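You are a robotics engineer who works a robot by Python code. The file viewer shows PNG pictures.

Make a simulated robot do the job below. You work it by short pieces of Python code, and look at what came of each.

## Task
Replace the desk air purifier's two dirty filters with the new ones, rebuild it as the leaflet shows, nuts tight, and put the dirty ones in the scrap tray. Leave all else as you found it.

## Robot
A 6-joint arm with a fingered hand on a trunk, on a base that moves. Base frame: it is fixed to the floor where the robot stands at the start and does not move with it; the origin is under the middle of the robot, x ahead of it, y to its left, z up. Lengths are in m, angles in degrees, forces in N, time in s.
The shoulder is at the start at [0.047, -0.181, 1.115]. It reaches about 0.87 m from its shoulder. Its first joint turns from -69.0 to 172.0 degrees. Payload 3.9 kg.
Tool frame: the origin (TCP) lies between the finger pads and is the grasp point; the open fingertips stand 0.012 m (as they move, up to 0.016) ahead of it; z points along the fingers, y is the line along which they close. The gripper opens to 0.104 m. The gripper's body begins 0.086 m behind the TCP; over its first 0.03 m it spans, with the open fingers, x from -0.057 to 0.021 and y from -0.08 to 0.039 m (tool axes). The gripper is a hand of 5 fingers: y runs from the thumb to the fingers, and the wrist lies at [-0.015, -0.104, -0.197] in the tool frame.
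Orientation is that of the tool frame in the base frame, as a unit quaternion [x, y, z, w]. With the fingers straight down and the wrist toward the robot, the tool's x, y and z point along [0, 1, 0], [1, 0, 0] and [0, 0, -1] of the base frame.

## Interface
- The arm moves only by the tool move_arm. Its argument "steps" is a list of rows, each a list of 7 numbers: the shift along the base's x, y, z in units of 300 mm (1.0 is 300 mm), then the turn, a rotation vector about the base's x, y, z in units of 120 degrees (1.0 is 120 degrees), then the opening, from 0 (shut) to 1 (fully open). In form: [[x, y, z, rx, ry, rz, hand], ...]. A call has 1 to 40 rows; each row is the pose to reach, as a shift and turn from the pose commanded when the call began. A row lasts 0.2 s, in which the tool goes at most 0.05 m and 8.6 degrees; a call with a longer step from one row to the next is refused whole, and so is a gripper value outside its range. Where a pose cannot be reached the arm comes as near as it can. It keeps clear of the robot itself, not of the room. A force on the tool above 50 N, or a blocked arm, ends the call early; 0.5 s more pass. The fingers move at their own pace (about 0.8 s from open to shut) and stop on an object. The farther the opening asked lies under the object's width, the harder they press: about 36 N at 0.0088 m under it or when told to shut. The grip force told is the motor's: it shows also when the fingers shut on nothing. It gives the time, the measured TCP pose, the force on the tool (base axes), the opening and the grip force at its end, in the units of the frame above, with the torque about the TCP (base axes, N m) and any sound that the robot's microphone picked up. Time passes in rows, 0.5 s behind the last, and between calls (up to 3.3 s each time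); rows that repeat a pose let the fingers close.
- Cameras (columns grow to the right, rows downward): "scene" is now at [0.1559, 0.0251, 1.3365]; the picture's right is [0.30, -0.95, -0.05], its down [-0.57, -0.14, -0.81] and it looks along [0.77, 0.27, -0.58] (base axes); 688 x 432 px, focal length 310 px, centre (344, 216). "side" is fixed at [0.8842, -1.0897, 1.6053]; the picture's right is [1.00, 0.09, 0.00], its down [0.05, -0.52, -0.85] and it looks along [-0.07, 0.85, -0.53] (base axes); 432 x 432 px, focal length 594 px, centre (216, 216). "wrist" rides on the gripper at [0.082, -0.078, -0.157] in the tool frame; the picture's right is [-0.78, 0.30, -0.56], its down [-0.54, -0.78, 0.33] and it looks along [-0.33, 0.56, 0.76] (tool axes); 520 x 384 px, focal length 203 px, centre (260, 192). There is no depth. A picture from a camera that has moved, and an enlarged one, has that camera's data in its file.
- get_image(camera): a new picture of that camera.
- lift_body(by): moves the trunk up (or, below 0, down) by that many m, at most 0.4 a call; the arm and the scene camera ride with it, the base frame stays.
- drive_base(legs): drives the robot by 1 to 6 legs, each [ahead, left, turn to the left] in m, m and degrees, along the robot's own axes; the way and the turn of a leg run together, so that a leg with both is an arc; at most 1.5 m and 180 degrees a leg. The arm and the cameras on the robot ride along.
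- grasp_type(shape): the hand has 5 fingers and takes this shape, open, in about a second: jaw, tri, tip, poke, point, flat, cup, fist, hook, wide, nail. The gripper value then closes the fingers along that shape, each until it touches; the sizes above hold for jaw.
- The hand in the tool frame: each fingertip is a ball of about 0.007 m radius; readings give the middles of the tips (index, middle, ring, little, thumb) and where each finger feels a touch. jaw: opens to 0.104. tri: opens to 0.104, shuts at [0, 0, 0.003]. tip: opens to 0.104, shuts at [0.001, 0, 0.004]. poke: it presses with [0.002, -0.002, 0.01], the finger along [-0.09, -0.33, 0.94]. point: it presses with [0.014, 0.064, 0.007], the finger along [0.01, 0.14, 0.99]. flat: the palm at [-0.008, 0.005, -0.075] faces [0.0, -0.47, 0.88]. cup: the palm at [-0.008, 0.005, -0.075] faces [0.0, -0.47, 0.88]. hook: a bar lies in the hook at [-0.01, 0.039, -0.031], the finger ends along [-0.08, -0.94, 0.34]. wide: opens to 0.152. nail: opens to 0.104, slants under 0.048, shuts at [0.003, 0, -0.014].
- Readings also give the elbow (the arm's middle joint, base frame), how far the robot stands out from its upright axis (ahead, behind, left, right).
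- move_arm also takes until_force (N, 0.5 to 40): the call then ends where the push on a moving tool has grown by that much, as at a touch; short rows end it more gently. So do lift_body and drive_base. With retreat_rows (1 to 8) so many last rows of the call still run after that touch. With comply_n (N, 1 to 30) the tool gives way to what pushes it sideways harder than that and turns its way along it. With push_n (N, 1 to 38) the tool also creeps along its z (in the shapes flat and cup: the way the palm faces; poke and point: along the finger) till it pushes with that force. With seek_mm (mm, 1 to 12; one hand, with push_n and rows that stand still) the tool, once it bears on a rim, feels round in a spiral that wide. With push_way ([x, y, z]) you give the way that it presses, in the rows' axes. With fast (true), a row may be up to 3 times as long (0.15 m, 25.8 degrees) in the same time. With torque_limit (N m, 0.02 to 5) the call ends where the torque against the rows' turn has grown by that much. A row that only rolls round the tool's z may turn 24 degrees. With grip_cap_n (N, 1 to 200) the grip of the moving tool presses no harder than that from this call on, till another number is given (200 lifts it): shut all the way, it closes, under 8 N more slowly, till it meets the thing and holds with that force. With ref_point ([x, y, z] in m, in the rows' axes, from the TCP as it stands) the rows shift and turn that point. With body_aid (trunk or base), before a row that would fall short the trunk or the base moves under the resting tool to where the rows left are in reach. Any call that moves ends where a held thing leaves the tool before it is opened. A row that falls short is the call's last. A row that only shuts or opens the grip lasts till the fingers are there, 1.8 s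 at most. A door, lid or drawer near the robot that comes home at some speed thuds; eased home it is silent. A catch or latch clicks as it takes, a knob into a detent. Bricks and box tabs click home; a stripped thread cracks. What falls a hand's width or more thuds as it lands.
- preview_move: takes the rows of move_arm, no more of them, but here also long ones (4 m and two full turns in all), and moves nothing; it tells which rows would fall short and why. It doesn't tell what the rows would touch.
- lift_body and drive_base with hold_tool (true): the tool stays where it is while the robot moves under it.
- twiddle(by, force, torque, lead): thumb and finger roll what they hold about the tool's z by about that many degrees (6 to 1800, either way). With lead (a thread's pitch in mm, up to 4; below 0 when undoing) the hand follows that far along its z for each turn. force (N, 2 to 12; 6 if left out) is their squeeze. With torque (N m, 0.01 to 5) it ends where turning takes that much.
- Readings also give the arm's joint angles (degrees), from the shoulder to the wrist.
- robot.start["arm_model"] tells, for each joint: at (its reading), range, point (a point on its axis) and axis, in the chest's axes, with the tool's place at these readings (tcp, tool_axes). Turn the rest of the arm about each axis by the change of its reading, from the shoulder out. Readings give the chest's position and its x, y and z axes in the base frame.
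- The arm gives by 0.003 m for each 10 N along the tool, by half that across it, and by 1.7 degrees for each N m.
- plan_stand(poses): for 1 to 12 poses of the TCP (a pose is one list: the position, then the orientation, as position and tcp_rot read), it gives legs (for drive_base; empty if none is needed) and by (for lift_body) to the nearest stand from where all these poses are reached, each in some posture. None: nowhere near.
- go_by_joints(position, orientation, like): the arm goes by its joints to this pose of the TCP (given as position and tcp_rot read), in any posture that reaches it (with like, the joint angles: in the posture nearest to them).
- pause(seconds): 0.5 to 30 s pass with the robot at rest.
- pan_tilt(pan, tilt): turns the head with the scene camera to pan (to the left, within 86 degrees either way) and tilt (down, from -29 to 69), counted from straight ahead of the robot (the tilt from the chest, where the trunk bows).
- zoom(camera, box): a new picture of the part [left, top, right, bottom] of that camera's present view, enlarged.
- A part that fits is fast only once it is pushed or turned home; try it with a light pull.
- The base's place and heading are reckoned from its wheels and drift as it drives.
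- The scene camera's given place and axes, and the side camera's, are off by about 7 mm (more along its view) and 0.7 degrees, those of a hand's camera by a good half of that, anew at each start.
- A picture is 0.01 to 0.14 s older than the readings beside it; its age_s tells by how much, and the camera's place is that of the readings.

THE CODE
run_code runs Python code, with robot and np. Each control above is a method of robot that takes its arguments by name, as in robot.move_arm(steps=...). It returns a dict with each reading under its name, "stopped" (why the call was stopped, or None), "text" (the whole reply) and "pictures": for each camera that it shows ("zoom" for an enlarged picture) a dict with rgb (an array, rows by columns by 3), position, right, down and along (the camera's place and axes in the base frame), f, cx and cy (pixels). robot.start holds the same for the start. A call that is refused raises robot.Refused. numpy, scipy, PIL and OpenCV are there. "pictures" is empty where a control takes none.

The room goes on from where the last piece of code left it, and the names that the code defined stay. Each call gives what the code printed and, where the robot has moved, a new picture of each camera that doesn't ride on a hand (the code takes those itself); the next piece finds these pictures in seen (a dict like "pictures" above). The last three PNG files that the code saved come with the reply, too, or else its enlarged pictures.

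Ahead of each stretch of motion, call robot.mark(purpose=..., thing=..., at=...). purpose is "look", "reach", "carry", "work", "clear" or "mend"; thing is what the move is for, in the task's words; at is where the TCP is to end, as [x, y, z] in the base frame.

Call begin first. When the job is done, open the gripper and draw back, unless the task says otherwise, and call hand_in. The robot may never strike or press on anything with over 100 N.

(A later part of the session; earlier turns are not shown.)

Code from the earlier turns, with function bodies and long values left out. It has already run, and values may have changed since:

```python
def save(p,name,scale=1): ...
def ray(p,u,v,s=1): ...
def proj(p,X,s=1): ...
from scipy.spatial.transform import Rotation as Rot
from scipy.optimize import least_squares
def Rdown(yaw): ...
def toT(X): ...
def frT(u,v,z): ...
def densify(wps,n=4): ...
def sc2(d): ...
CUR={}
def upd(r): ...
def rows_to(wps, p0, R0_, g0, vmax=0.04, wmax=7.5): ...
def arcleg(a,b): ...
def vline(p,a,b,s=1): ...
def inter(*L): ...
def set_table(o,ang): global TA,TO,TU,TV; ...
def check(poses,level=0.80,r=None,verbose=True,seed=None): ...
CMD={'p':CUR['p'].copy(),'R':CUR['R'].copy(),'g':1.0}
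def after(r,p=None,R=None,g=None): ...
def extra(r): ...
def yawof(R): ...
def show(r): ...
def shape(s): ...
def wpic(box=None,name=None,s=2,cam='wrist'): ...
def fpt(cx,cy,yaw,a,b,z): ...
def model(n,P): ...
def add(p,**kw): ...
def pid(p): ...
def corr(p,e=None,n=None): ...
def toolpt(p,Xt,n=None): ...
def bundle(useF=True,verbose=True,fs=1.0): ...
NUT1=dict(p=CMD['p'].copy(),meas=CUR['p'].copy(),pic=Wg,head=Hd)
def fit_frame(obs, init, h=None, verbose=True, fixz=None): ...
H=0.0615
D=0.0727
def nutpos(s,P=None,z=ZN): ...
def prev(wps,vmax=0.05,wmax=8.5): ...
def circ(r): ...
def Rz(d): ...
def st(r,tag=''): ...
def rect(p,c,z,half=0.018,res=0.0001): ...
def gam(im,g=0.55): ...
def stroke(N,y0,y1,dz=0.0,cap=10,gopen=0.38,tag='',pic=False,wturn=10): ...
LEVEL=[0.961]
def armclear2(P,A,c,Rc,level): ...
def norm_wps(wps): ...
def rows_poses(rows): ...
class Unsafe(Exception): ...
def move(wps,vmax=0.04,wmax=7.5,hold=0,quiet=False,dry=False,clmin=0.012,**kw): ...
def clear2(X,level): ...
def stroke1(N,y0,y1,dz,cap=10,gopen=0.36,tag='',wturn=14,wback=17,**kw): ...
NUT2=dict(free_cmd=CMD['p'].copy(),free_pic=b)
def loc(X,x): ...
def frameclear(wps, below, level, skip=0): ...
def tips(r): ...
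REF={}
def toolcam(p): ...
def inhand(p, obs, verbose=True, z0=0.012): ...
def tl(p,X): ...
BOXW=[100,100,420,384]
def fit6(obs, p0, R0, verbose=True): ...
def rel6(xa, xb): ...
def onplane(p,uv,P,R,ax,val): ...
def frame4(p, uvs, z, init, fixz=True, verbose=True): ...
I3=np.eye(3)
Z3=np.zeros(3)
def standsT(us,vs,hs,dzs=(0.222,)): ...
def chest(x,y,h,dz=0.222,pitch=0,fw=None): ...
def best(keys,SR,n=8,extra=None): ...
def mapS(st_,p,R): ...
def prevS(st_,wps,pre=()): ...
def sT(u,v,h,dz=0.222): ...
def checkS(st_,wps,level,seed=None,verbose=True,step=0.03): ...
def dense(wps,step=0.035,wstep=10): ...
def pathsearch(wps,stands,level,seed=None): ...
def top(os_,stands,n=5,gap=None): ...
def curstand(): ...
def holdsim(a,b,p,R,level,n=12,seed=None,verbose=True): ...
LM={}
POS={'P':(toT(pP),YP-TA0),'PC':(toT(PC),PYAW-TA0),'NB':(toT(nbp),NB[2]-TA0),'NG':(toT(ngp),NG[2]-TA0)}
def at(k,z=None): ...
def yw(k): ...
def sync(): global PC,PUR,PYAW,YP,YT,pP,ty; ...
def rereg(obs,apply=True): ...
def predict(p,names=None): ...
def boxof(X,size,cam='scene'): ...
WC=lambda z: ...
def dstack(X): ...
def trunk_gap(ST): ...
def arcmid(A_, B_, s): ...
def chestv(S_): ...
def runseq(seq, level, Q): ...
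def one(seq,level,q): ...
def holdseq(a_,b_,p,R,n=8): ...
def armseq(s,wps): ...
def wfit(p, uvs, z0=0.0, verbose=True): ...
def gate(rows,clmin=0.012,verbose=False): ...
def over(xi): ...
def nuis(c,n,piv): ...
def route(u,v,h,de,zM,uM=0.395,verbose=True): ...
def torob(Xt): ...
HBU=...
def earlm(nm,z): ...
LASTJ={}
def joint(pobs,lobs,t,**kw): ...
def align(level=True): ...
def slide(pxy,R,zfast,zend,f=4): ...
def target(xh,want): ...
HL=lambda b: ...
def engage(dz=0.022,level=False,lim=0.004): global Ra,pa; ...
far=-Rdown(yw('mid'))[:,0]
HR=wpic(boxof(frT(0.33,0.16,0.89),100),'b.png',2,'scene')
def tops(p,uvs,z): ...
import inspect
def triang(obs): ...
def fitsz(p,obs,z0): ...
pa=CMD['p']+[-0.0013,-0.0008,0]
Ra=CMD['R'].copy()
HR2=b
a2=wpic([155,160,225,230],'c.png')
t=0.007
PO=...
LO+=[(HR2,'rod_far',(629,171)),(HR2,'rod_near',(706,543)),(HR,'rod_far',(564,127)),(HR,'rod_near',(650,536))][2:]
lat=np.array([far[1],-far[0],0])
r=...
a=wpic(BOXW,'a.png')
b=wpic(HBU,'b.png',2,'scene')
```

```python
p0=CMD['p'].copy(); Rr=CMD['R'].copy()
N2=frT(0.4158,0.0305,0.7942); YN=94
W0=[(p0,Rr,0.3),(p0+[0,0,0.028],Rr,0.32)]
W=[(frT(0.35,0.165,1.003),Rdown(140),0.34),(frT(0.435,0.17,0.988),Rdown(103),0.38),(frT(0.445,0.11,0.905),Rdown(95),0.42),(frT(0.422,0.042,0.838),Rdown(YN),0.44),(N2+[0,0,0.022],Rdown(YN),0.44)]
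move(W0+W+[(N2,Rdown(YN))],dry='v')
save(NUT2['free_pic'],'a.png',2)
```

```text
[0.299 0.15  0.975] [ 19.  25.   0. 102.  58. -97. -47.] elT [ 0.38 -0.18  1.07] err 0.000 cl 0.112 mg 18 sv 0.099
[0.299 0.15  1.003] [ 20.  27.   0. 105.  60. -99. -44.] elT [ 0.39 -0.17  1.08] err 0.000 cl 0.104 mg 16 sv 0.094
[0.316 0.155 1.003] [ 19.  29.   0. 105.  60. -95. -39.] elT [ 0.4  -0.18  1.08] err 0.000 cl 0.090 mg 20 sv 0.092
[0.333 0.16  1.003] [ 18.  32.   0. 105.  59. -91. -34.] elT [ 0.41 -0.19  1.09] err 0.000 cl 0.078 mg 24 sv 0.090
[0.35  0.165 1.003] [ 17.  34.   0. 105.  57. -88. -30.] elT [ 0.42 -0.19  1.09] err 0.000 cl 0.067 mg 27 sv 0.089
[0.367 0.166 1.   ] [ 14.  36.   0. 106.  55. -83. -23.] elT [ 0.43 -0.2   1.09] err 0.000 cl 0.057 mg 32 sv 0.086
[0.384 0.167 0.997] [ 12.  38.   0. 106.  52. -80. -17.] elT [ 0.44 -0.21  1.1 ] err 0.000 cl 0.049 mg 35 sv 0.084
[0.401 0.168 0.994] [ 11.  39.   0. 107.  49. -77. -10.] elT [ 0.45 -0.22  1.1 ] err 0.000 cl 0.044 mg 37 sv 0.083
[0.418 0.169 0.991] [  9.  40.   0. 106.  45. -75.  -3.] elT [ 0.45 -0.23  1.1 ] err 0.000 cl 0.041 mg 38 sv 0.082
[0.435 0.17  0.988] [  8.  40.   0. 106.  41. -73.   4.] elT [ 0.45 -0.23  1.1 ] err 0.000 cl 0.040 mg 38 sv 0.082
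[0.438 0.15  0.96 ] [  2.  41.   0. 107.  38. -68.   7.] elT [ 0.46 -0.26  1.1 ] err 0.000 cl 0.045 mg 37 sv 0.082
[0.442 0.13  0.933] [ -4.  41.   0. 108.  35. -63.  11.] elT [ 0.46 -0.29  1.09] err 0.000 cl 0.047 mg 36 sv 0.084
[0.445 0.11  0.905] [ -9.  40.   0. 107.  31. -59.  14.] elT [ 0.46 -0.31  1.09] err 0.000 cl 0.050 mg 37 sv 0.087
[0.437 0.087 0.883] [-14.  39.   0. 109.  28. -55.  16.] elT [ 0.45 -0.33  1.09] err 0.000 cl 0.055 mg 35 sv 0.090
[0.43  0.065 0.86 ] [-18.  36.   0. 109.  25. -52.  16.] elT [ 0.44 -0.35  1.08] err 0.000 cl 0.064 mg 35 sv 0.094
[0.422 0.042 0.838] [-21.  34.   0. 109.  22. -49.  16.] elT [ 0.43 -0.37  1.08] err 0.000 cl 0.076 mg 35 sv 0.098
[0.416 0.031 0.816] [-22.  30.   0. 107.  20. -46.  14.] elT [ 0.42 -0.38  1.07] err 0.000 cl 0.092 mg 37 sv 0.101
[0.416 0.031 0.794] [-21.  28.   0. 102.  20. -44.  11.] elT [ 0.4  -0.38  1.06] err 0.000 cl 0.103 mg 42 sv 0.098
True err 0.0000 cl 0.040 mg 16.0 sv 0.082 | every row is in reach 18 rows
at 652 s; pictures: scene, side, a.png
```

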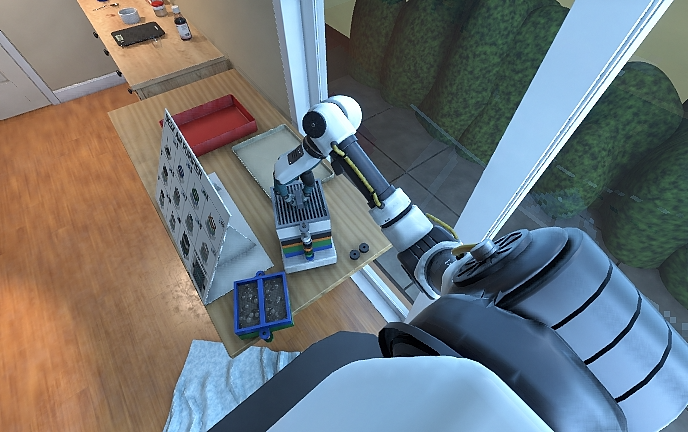

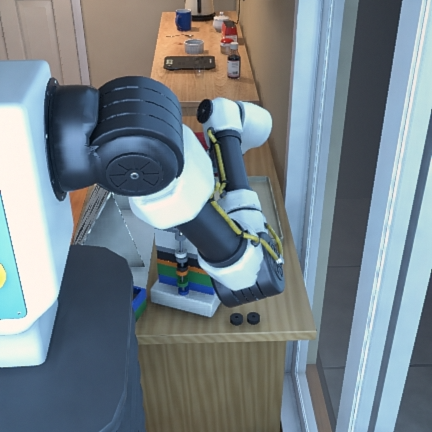

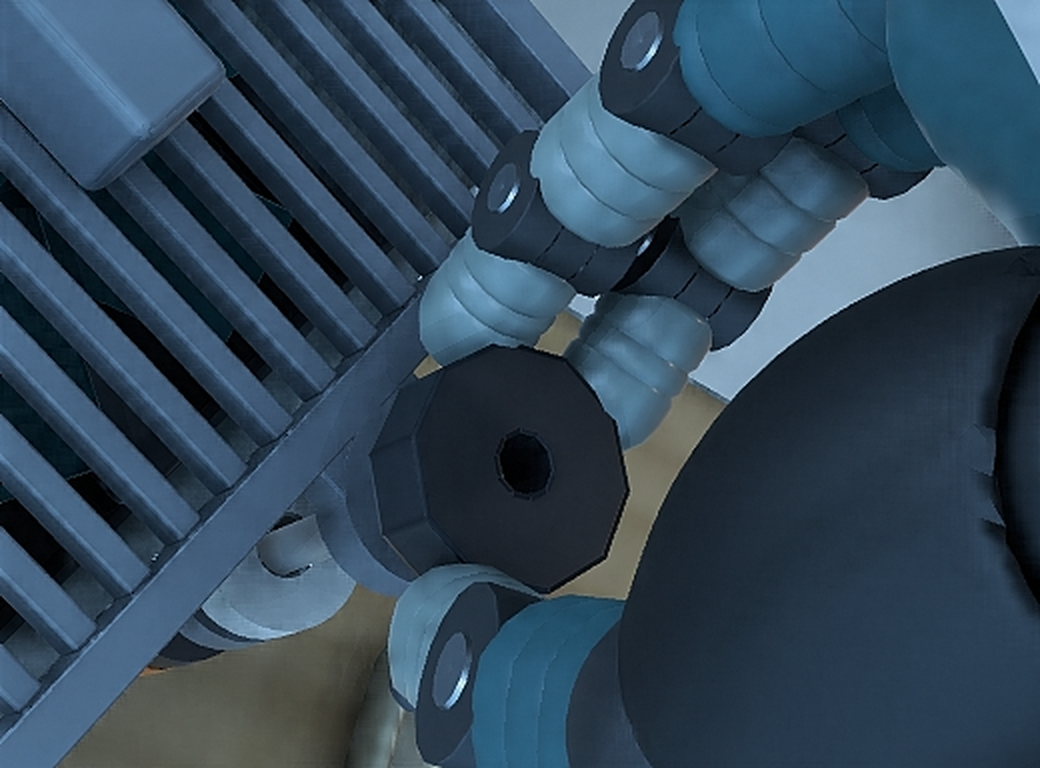

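```python
BOXN=[190,170,310,260]
robot.mark(purpose='clear',thing='grille',at=[float(p0[0]),float(p0[1]),1.003])
r=move(W0,quiet=True)
robot.mark(purpose='reach',thing='nut',at=[float(v) for v in N2])
r=move(W,hold=1); tips(r)
a=wpic(BOXN,'a.png'); b=wpic(HBU,'b.png',2,'scene'); c=wpic([270,165,330,235],'c.png',2,'scene'); predict(a)
```

```text
t 657.3 p [ 0.9019 -0.1836  0.8153] yaw 94.4 z-axis [ 0.  0. -1.] F [0.4, 0.8, -0.7] T [0.01, 0.0, -0.01] w 0.0452 gf 0.1 q [-22.0, 30.5, 0.0, 107.1, 19.8, -46.7, 14.1]
    fingertips: [[0.0088, 0.0301, 0.004], [-0.0081, 0.031, 0.0041], [-0.0255, -0.0072, -0.0563], [-0.0368, -0.0081, -0.0616], [-0.0019, -0.03, 0.0028]]
    joints allow a turn about the tool's z of: [140.0, -120.0]
   tips [[0.0088, 0.0301, 0.004], [-0.0081, 0.031, 0.0041], [-0.0255, -0.0072, -0.0563], [-0.0019, -0.03, 0.0028]] [] F [0.4, 0.8, -0.7] w 0.0452 gf 0.1 p [ 0.9019 -0.1836  0.8153]
{'nut1': (166, 376), 'nut2': (422, 517)}
at 657 s; pictures: scene, side, a.png, b.png, c.png
```

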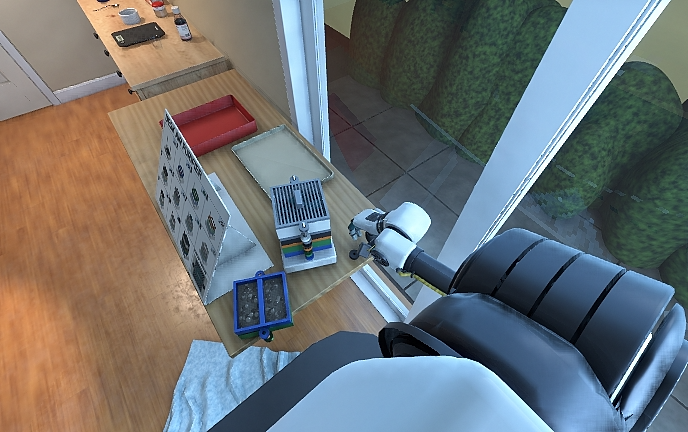

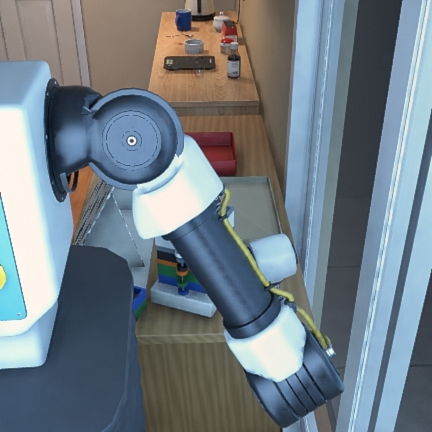

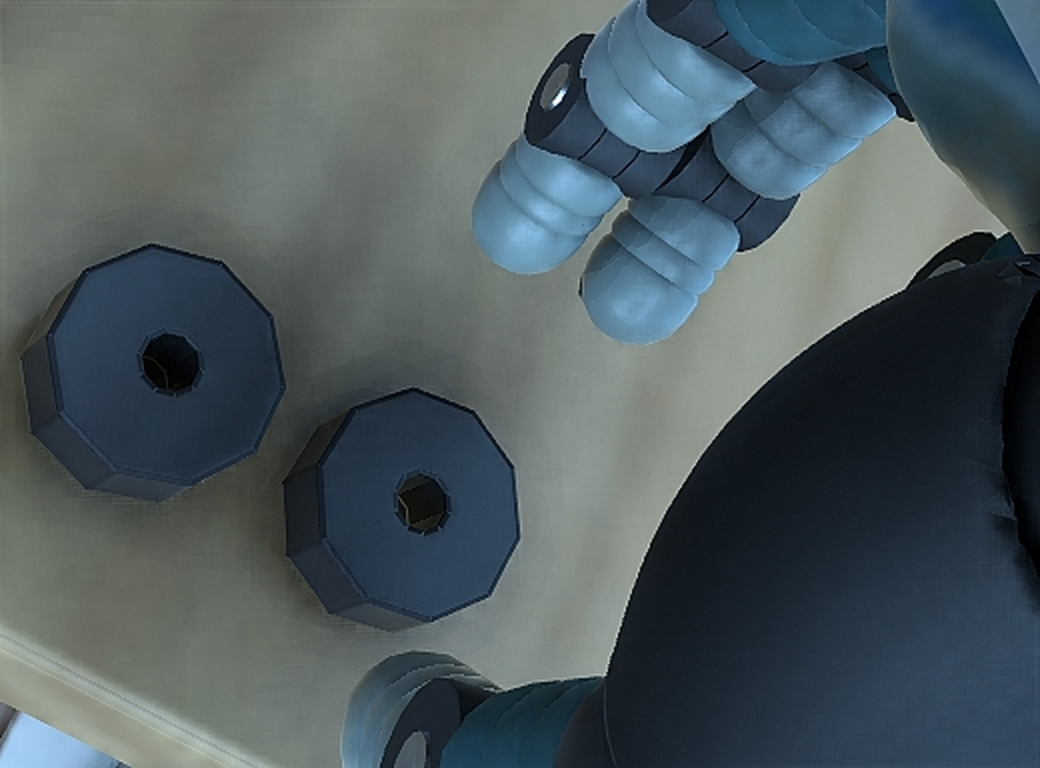

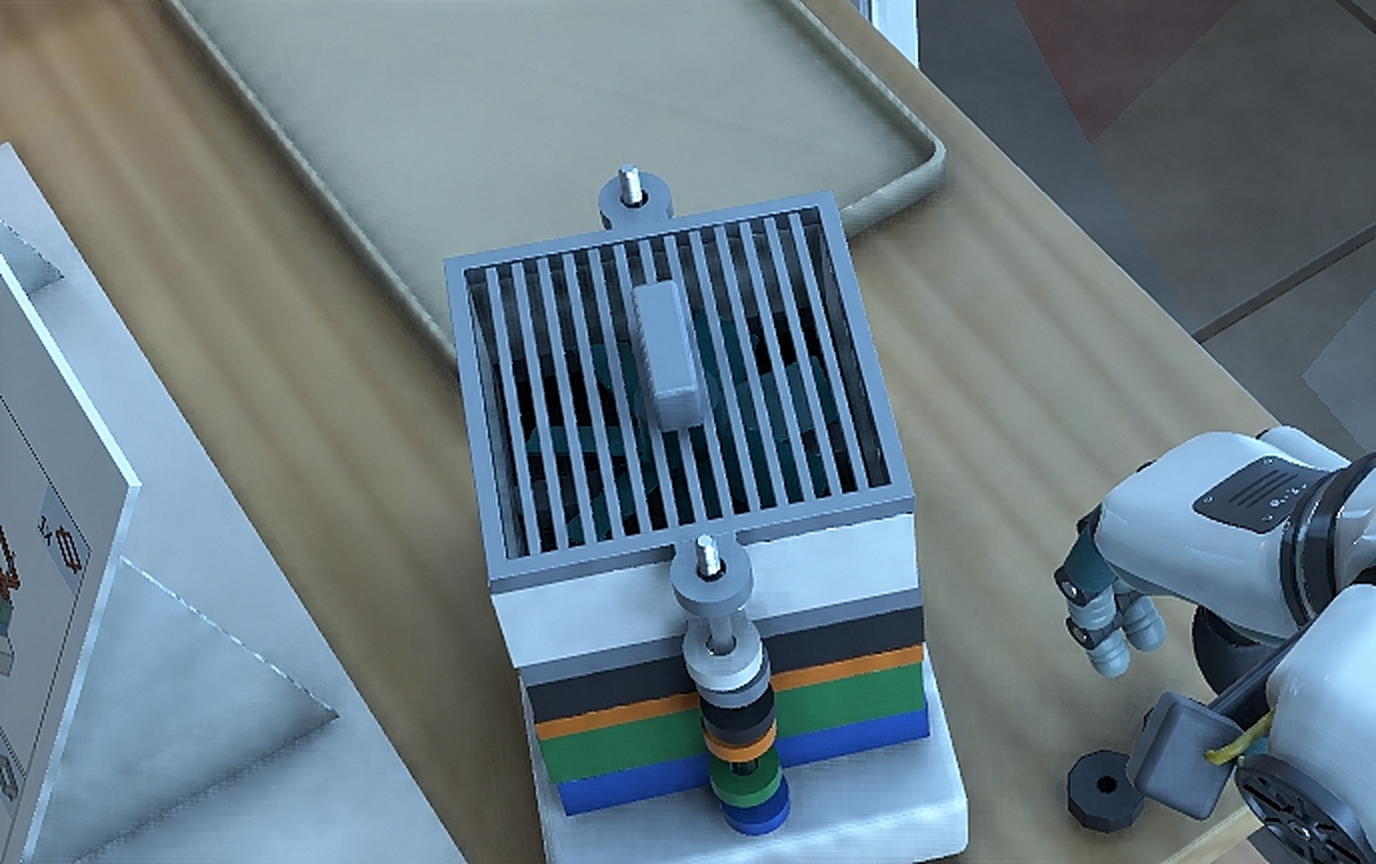

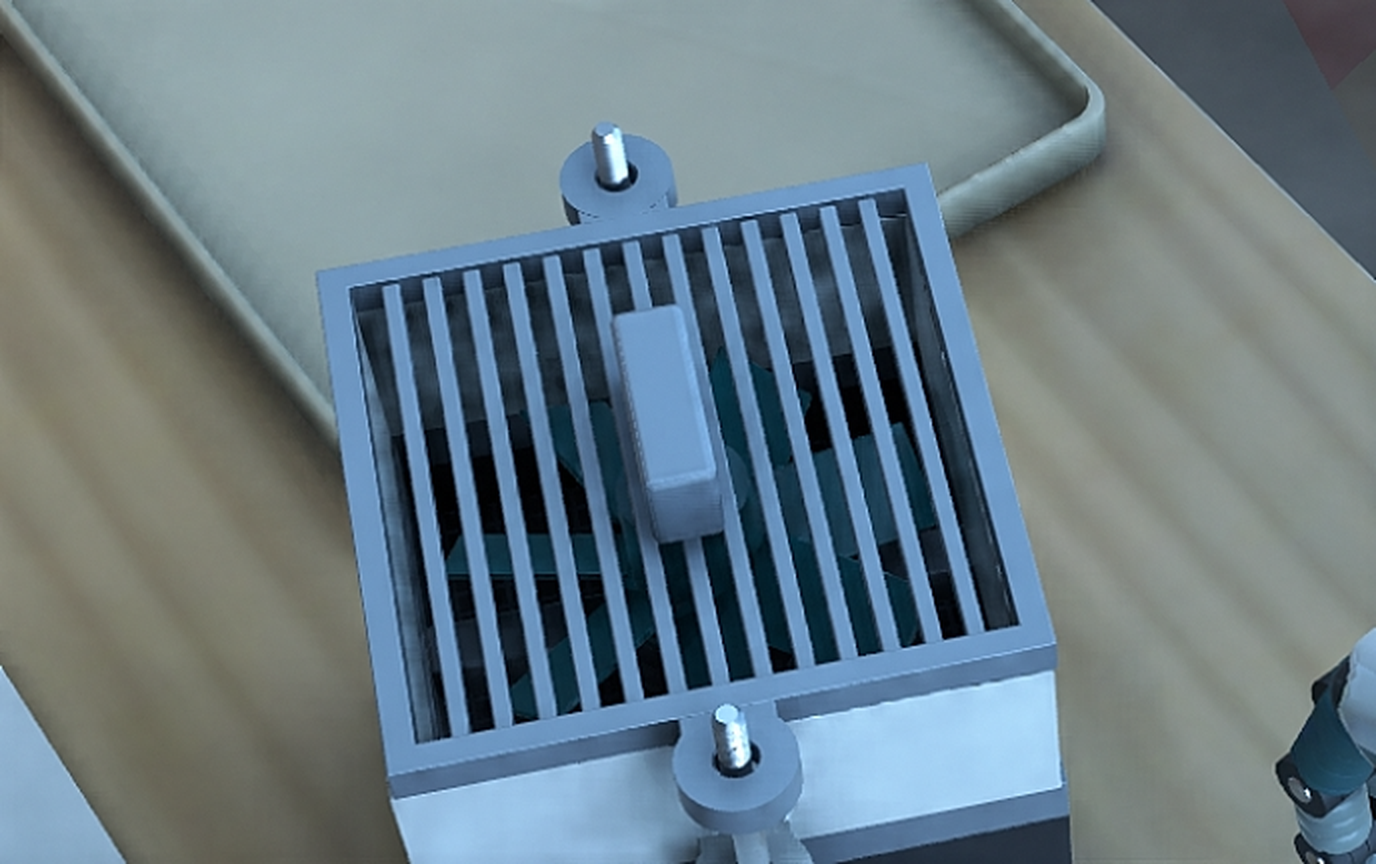

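```python
def tray_(p,uv,z):
    o,d=ray(toolcam(p),uv[0],uv[1],2); return o+d*(z-o[2])/d[2]
for z in (-0.002,0,0.002): print('ref',z,tray_(NUT2['free_pic'],(525,464),z).round(4))
zt=CUR['p'][2]-0.7945
x2=tray_(a,(423,503),zt); x1=tray_(a,(171,363),zt); print(x2,x1)
print(toT(CUR['p']+CUR['R']@x2),toT(CUR['p']+CUR['R']@x1))
# size from the top polygon
poly=[(414,389),(475,411),(515,468),(520,539),(489,598),(432,622),(367,602),(323,541),(320,464),(355,408)]
P=np.array([tray_(a,uv,zt) for uv in poly]); c0=P.mean(0); print(c0,np.linalg.norm(P-c0,axis=1).round(4),np.degrees(np.arctan2(*(P-c0)[:,1::-1].T)).round(0))
polyr=[(502,345),(565,360),(611,419),(629,490),(609,557),(548,594),(430,514),(414,436),(443,372)]
for z in (-0.004,-0.002,0,0.002):
    P=np.array([tray_(NUT2['free_pic'],uv,z) for uv in polyr]); c_=tray_(NUT2['free_pic'],(525,464),z); print(z,np.linalg.norm(P-c_,axis=1).mean().round(5))
```

```text
ref -0.002 [ 0.0009 -0.0016 -0.002 ]
ref 0 [-0.0001 -0.0006  0.    ]
ref 0.002 [-0.001   0.0004  0.002 ]
[ 0.0009 -0.0013  0.0208] [ 0.0348 -0.0019  0.0208]
[0.4154 0.031  0.7945] [0.3815 0.0299 0.7945]
[ 0.0009 -0.0013  0.0208] [0.0136 0.0139 0.0138 0.0136 0.0137 0.0136 0.0138 0.0137 0.0136 0.0137] [  62.   98.  134.  171. -153. -118.  -82.  -46.   -9.   26.]
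-0.004 0.01325
-0.002 0.01343
0 0.0136
0.002 0.01377
at 657 s; pictures: none, as the robot has not moved
```

```python
Xn=CUR['p']+CUR['R']@x2; NP1=CUR['p']+CUR['R']@x1
YN=103; G=Xn+(CMD['p']-CUR['p'])*[0.5,0.5,0]; G[2]=0.7947
r=move([(G+[0,0,0.008],Rdown(YN),0.38),(G,Rdown(YN),0.36)],vmax=0.015,hold=1,quiet=True); tips(r)
r=move([(G,Rdown(YN),0.0)],hold=1,grip_cap_n=10,quiet=True); st(r); tips(r)
RF=frT(*LM['rod_far']); robot.mark(purpose='carry',thing='nut',at=[float(RF[0]),float(RF[1]),0.98])
r=move([(G+[0,0,0.022],Rdown(YN)),(frT(0.428,0.055,0.85),Rdown(100))],vmax=0.025,hold=1,quiet=True); st(r); tips(r)
a=wpic(BOXN,'a.png'); c=wpic(boxof(CUR['p'],50,'scene'),'c.png',2,'scene')
```

```text
tips [[0.0093, 0.0254, 0.0039], [-0.0094, 0.026, 0.0041], [-0.0248, -0.0072, -0.0556], [0.0002, -0.0261, 0.0029]] [] F [0.6, -0.4, 0.5] w 0.0362 gf 0.0 p [ 0.9012 -0.1848  0.7947]
 t 660 p [ 0.9011 -0.1845  0.7951] yaw 103 c [0.0012 0.0023] R 0.0189 nut [ 0.8995 -0.1825] F [-0.16, 0.24, 0.16] Tz 0.02 w 0.021 gf 7.0  []
   tips [[0.0086, 0.0196, 0.0048], [-0.0091, 0.0181, 0.0039], [-0.0258, -0.0067, -0.0583], [-0.0005, -0.0165, 0.0029]] ['touch: [[0.0067, 0.014, 0.0042], [-0.0053, 0.0147, 0.0034], -, -, [0.0002, -0.0114, 0.0028]]'] F [-0.16, 0.24, 0.16] w 0.021 gf 7.0 p [ 0.9011 -0.1845  0.7951]
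 t 661 p [ 0.9131 -0.1598  0.8502] yaw 100 c [0.0012 0.0023] R 0.0189 nut [ 0.9116 -0.1578] F [0.0, -1.3, 0.2] Tz 0.0 w 0.021 gf 6.7  []
   tips [[0.0086, 0.0196, 0.0048], [-0.0091, 0.0181, 0.0039], [-0.0252, -0.0069, -0.0649], [-0.0005, -0.0165, 0.0029]] ['touch: [[0.007, 0.0138, 0.0046], [-0.0053, 0.0142, 0.0034], -, -, [0.0012, -0.0107, 0.0025]]'] F [0.0, -1.3, 0.2] w 0.021 gf 6.7 p [ 0.9131 -0.1598  0.8502]
at 661 s; pictures: scene, side, a.png, c.png
```

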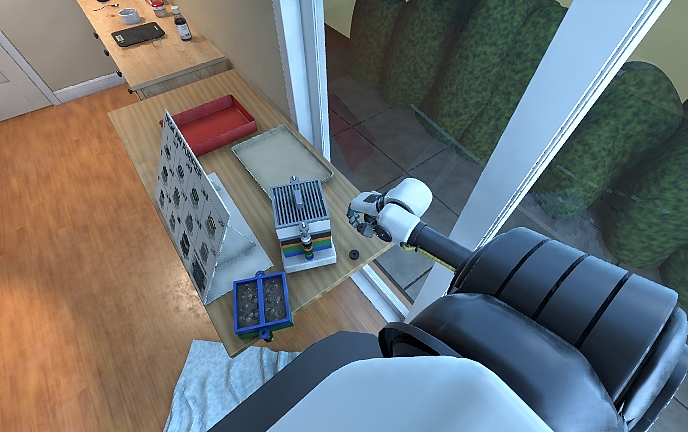

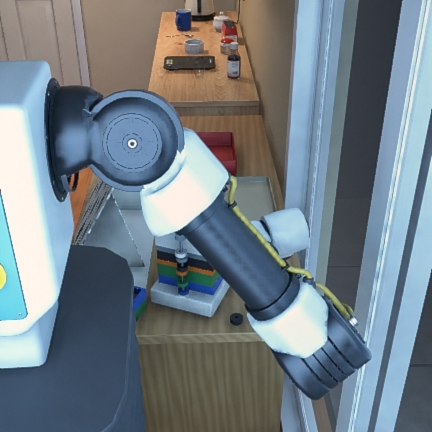

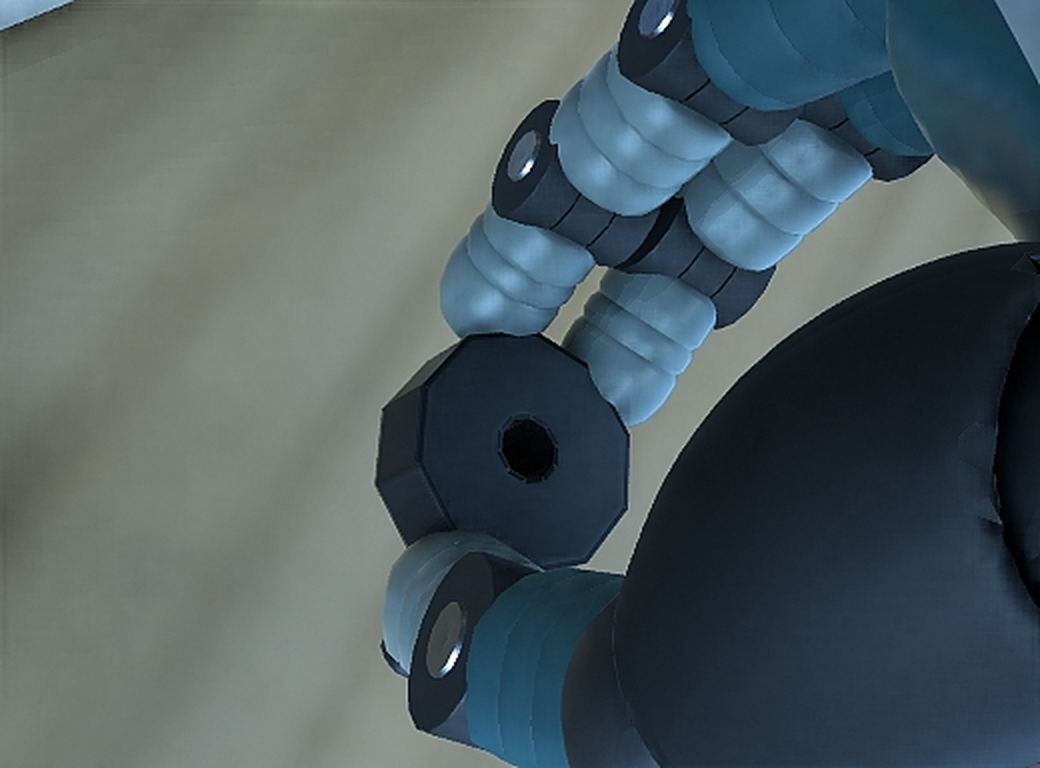

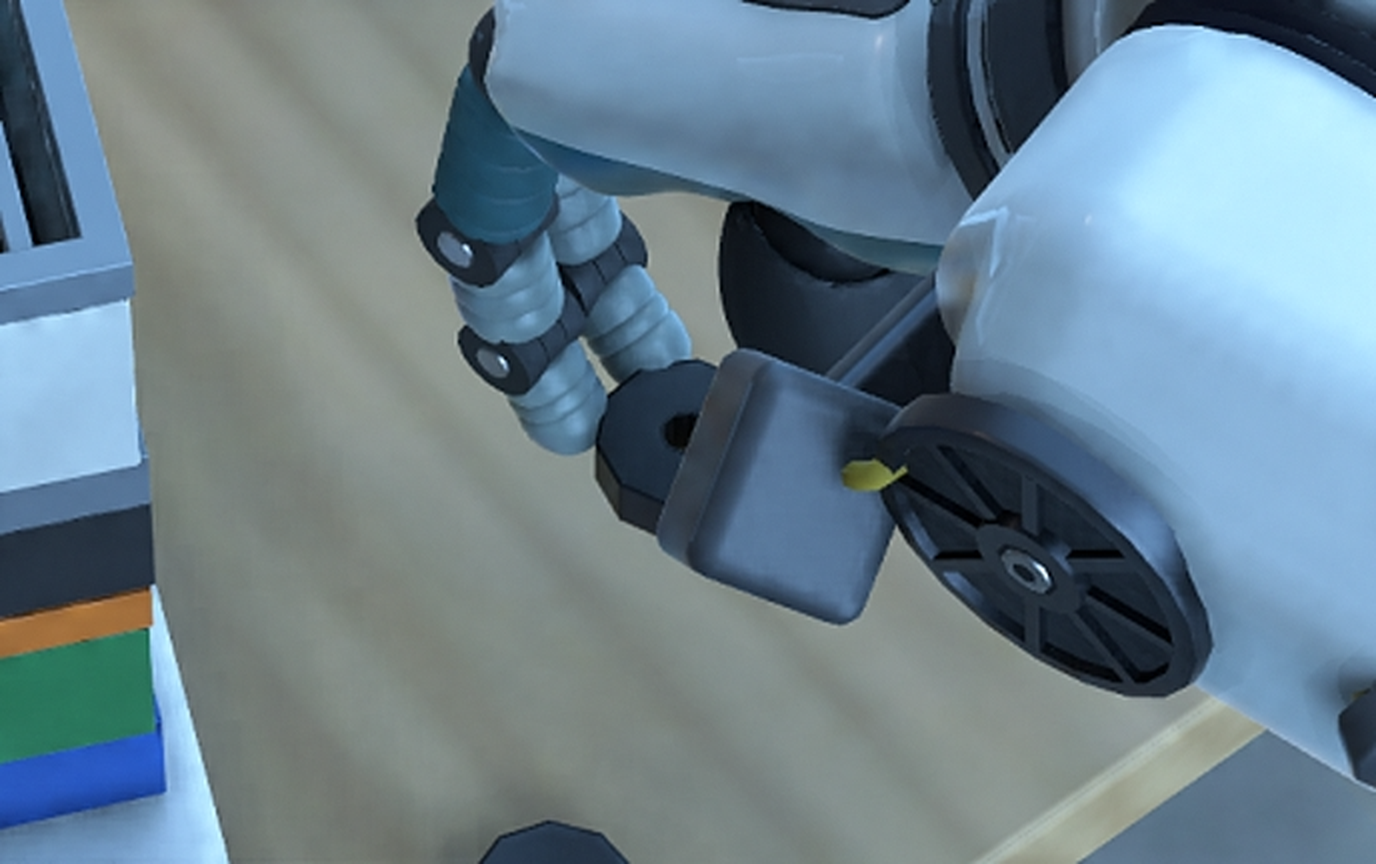

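```python
RN=0.0137
def nutfit(p,top,bot,hole,x0=(0,0,0),hN=0.0145,verbose=True):
    # top/bot: {k:(u,v)} vertices numbered clockwise in the picture
    cam=toolcam(p); k0=sorted(top)[0]; P0=tray_(p,top[k0],x0[2])-tray_(p,hole,x0[2]); ph=np.arctan2(P0[1],P0[0])-k0*np.pi/5
    def f(x):
        Rr=Rot.from_rotvec([x[3],x[4],0]).as_matrix(); o=[]
        for dct,z in ((top,0),(bot,x[6])):
            for k,uv in dct.items():
                an=x[5]+k*np.pi/5; o.append(proj(cam,x[:3]+Rr@np.array([RN*np.cos(an),RN*np.sin(an),z]),2)-np.array(uv))
        o.append(proj(cam,x[:3],2)-np.array(hole)); o.append([(x[6]-hN)/0.0003,(x[2]-x0[2])/0.001])
        return np.concatenate(o)
    s=least_squares(f,list(x0)+[0,0,ph,hN],x_scale=[.001]*3+[.01]*3+[.001])
    if verbose: print('nut mm',(s.x[:3]*1000).round(1),'tilt',np.degrees(s.x[3:5]).round(1),'spin %.0f'%(np.degrees(s.x[5])%36),'h %.4f'%s.x[6],'rms %.1f'%np.sqrt((s.fun**2).mean()))
    return s.x
xn=nutfit(a,{0:(467,335),1:(535,334),2:(592,371),3:(630,430),4:(628,504),5:(588,561),7:(456,527),8:(420,460),9:(424,387)},{9:(383,409),8:(376,482),7:(409,545)},(528,449),x0=(0,0,0.0005))
xr=nutfit(NUT2['free_pic'],{0:(502,345),1:(565,360),2:(611,419),3:(629,490),4:(609,557),5:(548,594),7:(430,514),8:(414,436),9:(443,372)},{8:(371,457),7:(384,533)},(525,464),x0=(0,0,0.0005))
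```

```text
nut mm [-1.8  3.9  4.7] tilt [-1.2 -3.6] spin 1 h 0.0119 rms 3.3
nut mm [-1.5  0.9  2.9] tilt [-0.5 -1.3] spin 20 h 0.0115 rms 2.9
at 661 s; pictures: none, as the robot has not moved
```

```python
def nutsize(p,top,bot,hole,zb):
    cam=toolcam(p); P0=tray_(p,top[0],zb-0.013)-tray_(p,hole,zb-0.013); ph=np.arctan2(P0[1],P0[0])
    def f(x):
        o=[]
        for dct,z in ((top,zb-x[3]),(bot,zb)):
            for k,uv in dct.items():
                an=x[2]+k*np.pi/5; o.append(proj(cam,np.array([x[0]+x[4]*np.cos(an),x[1]+x[4]*np.sin(an),z]),2)-np.array(uv))
        o.append(proj(cam,np.array([x[0],x[1],zb-x[3]]),2)-np.array(hole)); return np.concatenate(o)
    s=least_squares(f,[0,0,ph,0.013,0.0137],x_scale=[.001,.001,.01,.001,.001]); print(s.x.round(4),np.sqrt((s.fun**2).mean()).round(1)); return s.x
s2=nutsize(a,dict(enumerate(poly)),{8:(284,482),7:(286,556),6:(331,614),5:(394,631)},(423,503),0.0353)
poly1=[(153,244),(222,263),(273,316),(286,386),(256,452),(190,484),(117,469),(62,414),(49,339),(85,270)]
s1=nutsize(a,dict(enumerate(poly1)),{8:(21,357),7:(32,433),6:(87,488),5:(160,502)},(171,363),0.0353)
RN=(s1[4]+s2[4])/2; HN=(s1[3]+s2[3])/2
TOPA={0:(467,335),1:(535,334),2:(592,371),3:(630,430),4:(628,504),5:(588,561),7:(456,527),8:(420,460),9:(424,387)}; BOTA={9:(383,409),8:(376,482),7:(409,545)}
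xn=nutfit(a,TOPA,BOTA,(528,449),x0=(0,0,0.7951-0.780-HN),hN=HN)
xr=nutfit(NUT2['free_pic'],{0:(502,345),1:(565,360),2:(611,419),3:(629,490),4:(609,557),5:(548,594),7:(430,514),8:(414,436),9:(443,372)},{8:(371,457),7:(384,533)},(525,464),x0=(0,0,0.003),hN=HN)
```

```text
[-0.0011  0.0008  1.0834  0.0096  0.0141] 0.9
[0.0338 0.0003 0.9389 0.0097 0.014 ] 1.1
nut mm [-2.4  4.5  6.1] tilt [ 1.3 -2.6] spin 1 h 0.0104 rms 2.5
nut mm [-2.   1.3  4. ] tilt [ 1.4 -0. ] spin 20 h 0.0098 rms 1.5
at 661 s; pictures: none, as the robot has not moved
```

```python
c=wpic([222,305,252,335],'c.png',2,'side'); b=wpic([344,245,366,265],'b.png',2,'scene')
cam=toolcam(a); print([proj(cam,np.array(v),2).round(0) for v in [(0.0086,0.0196,0.0048),(-0.0091,0.0181,0.0039),(-0.0005,-0.0165,0.0029)]])
for p_ in (b,c):
    print([proj(corr(p_),frT(0.3815,0.0299,z),2).round(0) for z in (0.78,0.79,0.80)], 'px/mm',2*p_['f']/np.linalg.norm(frT(0.3815,0.0299,0.79)-p_['position'])/1000)
print(type(REF), list(REF.keys()) if isinstance(REF,dict) else len(REF), list(NUT1.keys()))
```

```text
[array([499., 284.]), array([618., 369.]), array([466., 604.])]
[array([643., 475.]), array([646., 419.]), array([650., 362.])] px/mm 11.659803298941405
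[array([690., 682.]), array([693., 575.]), array([697., 467.])] px/mm 14.05905099980349
<class 'dict'> ['grille_on', 'grille_up', 'grille_uph', 'shroud_on', 'shroud_up', 'shroud_uph', 'mount_on', 'mount_up', 'mount_uph', 'black_on', 'black_up', 'black_uph', 'orange_on', 'orange_up', 'orange_uph', 'green_hover', 'green_on', 'green_up', 'green_uph', 'blue_on', 'blue_up', 'blue_uph'] ['p', 'meas', 'pic', 'head', 'free_cmd', 'free_pic', 'park', 'park_cmd']
at 661 s; pictures: c.png, b.png
```

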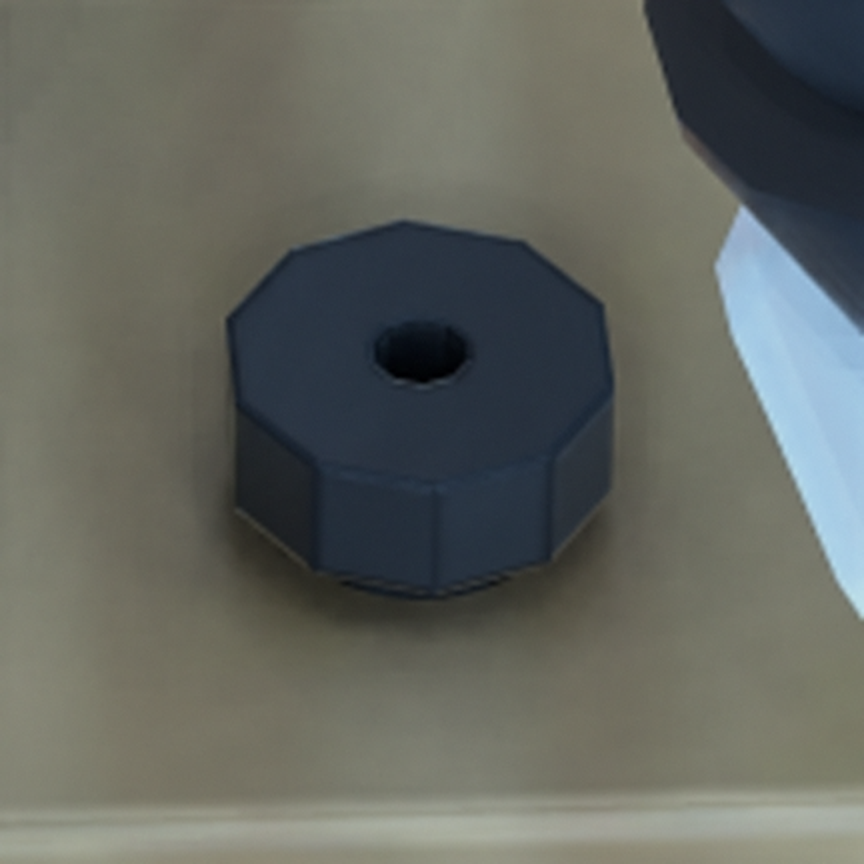

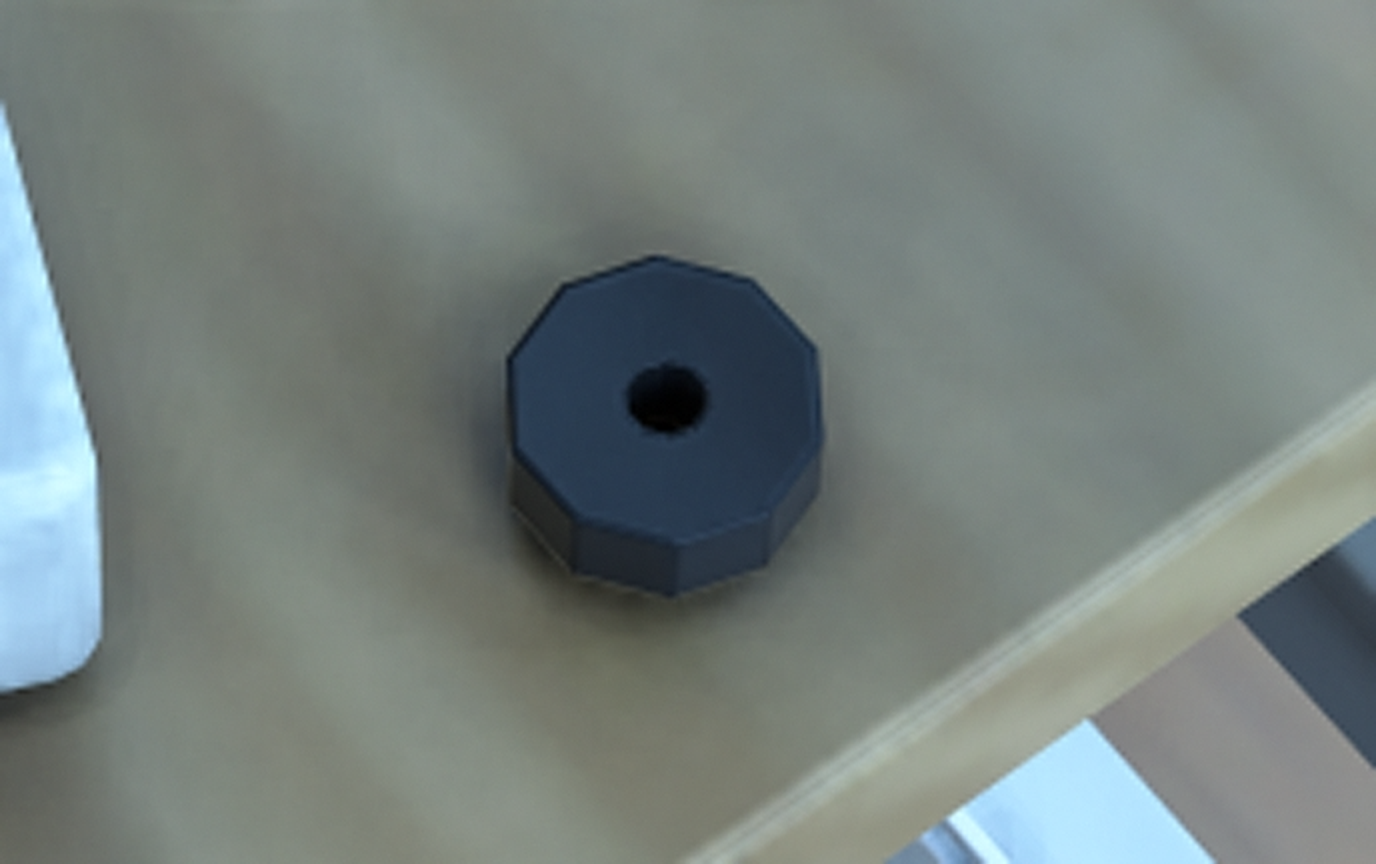

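```python
RN=0.0137; HN=0.0098
xn=nutfit(a,TOPA,BOTA,(528,449),x0=(0,0,0.001),hN=HN)
xr=nutfit(NUT2['free_pic'],{0:(502,345),1:(565,360),2:(611,419),3:(629,490),4:(609,557),5:(548,594),7:(430,514),8:(414,436),9:(443,372)},{8:(371,457),7:(384,533)},(525,464),x0=(0,0,0.001),hN=HN)
def nutbottom(x): return x[:3]+Rot.from_rotvec([x[3],x[4],0]).as_matrix()@np.array([0,0,0.014])
print(nutbottom(xn),nutbottom(xr))
YR=172; RFk=RF+np.array([-0.0008,0,0])
Pn=RFk-Rdown(YR)@np.r_[nutbottom(xn)[:2],0]; Pn[2]=0.9755+0.0155+0.005
W=[(frT(0.445,0.12,0.905),Rdown(104)),(frT(0.44,0.19,0.985),Rdown(122)),(frT(0.39,0.218,1.008),Rdown(145)),(Pn+[0,0,0.010],Rdown(YR-3)),(Pn,Rdown(YR))]
move(W,dry='v')
```

```text
nut mm [-0.6  2.6  2.2] tilt [ 1.2 -2.6] spin 1 h 0.0102 rms 2.5
nut mm [-0.4 -0.3  0.6] tilt [ 1.1 -0.2] spin 20 h 0.0098 rms 1.4
[-0.0013  0.0023  0.0162] [-0.0004 -0.0006  0.0146]
[0.434 0.077 0.868] [-15.  39.   0. 107.  34. -52.   7.] elT [ 0.46 -0.34  1.09] err 0.000 cl 0.051 mg 37 sv 0.092
[0.439 0.098 0.887] [-10.  40.   0. 106.  37. -55.   4.] elT [ 0.46 -0.32  1.09] err 0.000 cl 0.047 mg 38 sv 0.091
[0.445 0.12  0.905] [ -5.  41.   0. 104.  40. -59.   1.] elT [ 0.46 -0.29  1.09] err 0.000 cl 0.045 mg 40 sv 0.090
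[0.443 0.143 0.932] [  1.  42.   0. 102.  46. -64.  -7.] elT [ 0.46 -0.27  1.1 ] err 0.000 cl 0.043 mg 42 sv 0.088
[0.442 0.167 0.958] [  9.  41.   0.  99.  51. -70. -14.] elT [ 0.46 -0.23  1.1 ] err 0.000 cl 0.034 mg 45 sv 0.088
[0.44  0.19  0.985] [ 17.  40.   0.  94.  55. -76. -22.] elT [ 0.45 -0.2   1.11] err 0.000 cl 0.038 mg 39 sv 0.089
[0.428 0.197 0.991] [ 21.  38.   0.  92.  56. -80. -28.] elT [ 0.44 -0.18  1.11] err 0.000 cl 0.048 mg 35 sv 0.091
[0.415 0.204 0.996] [ 24.  36.   0.  90.  57. -84. -34.] elT [ 0.43 -0.17  1.11] err 0.000 cl 0.056 mg 31 sv 0.092
[0.403 0.211 1.002] [ 28.  33.   0.  87.  58. -88. -40.] elT [ 0.42 -0.15  1.12] err 0.000 cl 0.062 mg 27 sv 0.092
[0.39  0.218 1.008] [ 31.  31.   0.  84.  58. -92. -45.] elT [ 0.41 -0.13  1.12] err 0.000 cl 0.069 mg 23 sv 0.091
[0.376 0.217 1.008] [ 33.  29.   0.  83.  58. -95. -50.] elT [ 0.4  -0.12  1.12] err 0.000 cl 0.078 mg 20 sv 0.091
[0.362 0.216 1.007] [ 35.  27.   0.  81.  59. -98. -55.] elT [ 0.39 -0.11  1.12] err 0.000 cl 0.088 mg 17 sv 0.090
[0.348 0.215 1.006] [  36.   25.    0.   80.   58. -101.  -60.] elT [ 0.38 -0.1   1.12] err 0.000 cl 0.099 mg 14 sv 0.089
[0.334 0.214 1.006] [  38.   23.    0.   78.   58. -105.  -65.] elT [ 0.37 -0.09  1.12] err 0.000 cl 0.111 mg 10 sv 0.088
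[0.334 0.214 0.996] [  39.   22.    0.   75.   57. -105.  -69.] elT [ 0.36 -0.09  1.13] err 0.000 cl 0.111 mg 10 sv 0.085
True err 0.0000 cl 0.034 mg 9.8 sv 0.085 | every row is in reach 15 rows
at 661 s; pictures: scene, side
```

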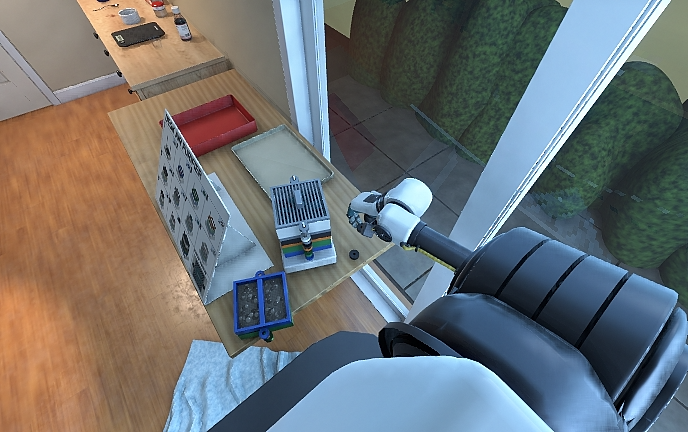

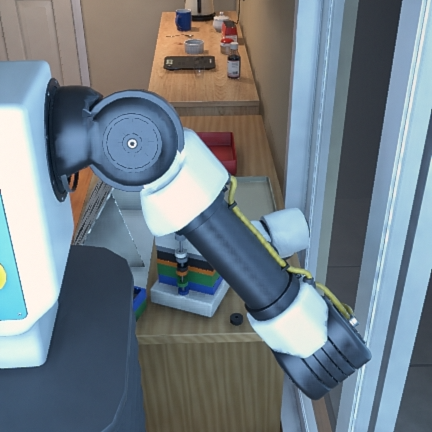

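```python
HR3=wpic([282,160,317,195],None,2,'scene')
r=move(W,vmax=0.035,hold=2); st(r)
a=wpic(BOXN,'a.png'); b=wpic([282,160,317,195],'b.png',2,'scene'); save(HR3,'c.png',2); predict(a); predict(b)
```

```text
t 665.9 p [ 0.8107 -0.0069  0.9941] yaw 171.9 z-axis [-0.002 -0.004 -1.   ] F [0.2, -0.6, -0.4] T [-0.01, 0.0, 0.01] w 0.0187 gf 6.8 q [38.1, 22.8, 0.0, 76.6, 57.7, -105.5, -67.6]
    mean force: [0.02, 0.42, -0.13]
    fingertips: [[0.0086, 0.0175, 0.0033], [-0.0089, 0.0166, 0.0045], [-0.0251, -0.0052, -0.0661], [-0.0368, -0.0057, -0.0706], [-0.0002, -0.0171, 0.0049]]
    touch: [[0.0066, 0.0139, 0.0039], [-0.0046, 0.0144, 0.0045], -, -, [0.0002, -0.0113, 0.0034]]
    joints allow a turn about the tool's z of: [190.0, -20.0]
 t 666 p [ 0.8107 -0.0069  0.9941] yaw 172 c [0.0007 0.0011] R 0.0182 nut [ 0.8095 -0.0074] F [0.02, 0.42, -0.13] Tz 0.01 w 0.0187 gf 6.8  []
{'rod_far': (443, 484), 'foot_rf': (34, 655), 'thr_far': (390, 506), 'top_fl': (528, 146)}
{'rod_far': (555, 386), 'thr_far': (572, 478), 'top_fr': (1195, 507)}
at 666 s; pictures: scene, side, a.png, b.png, c.png
```

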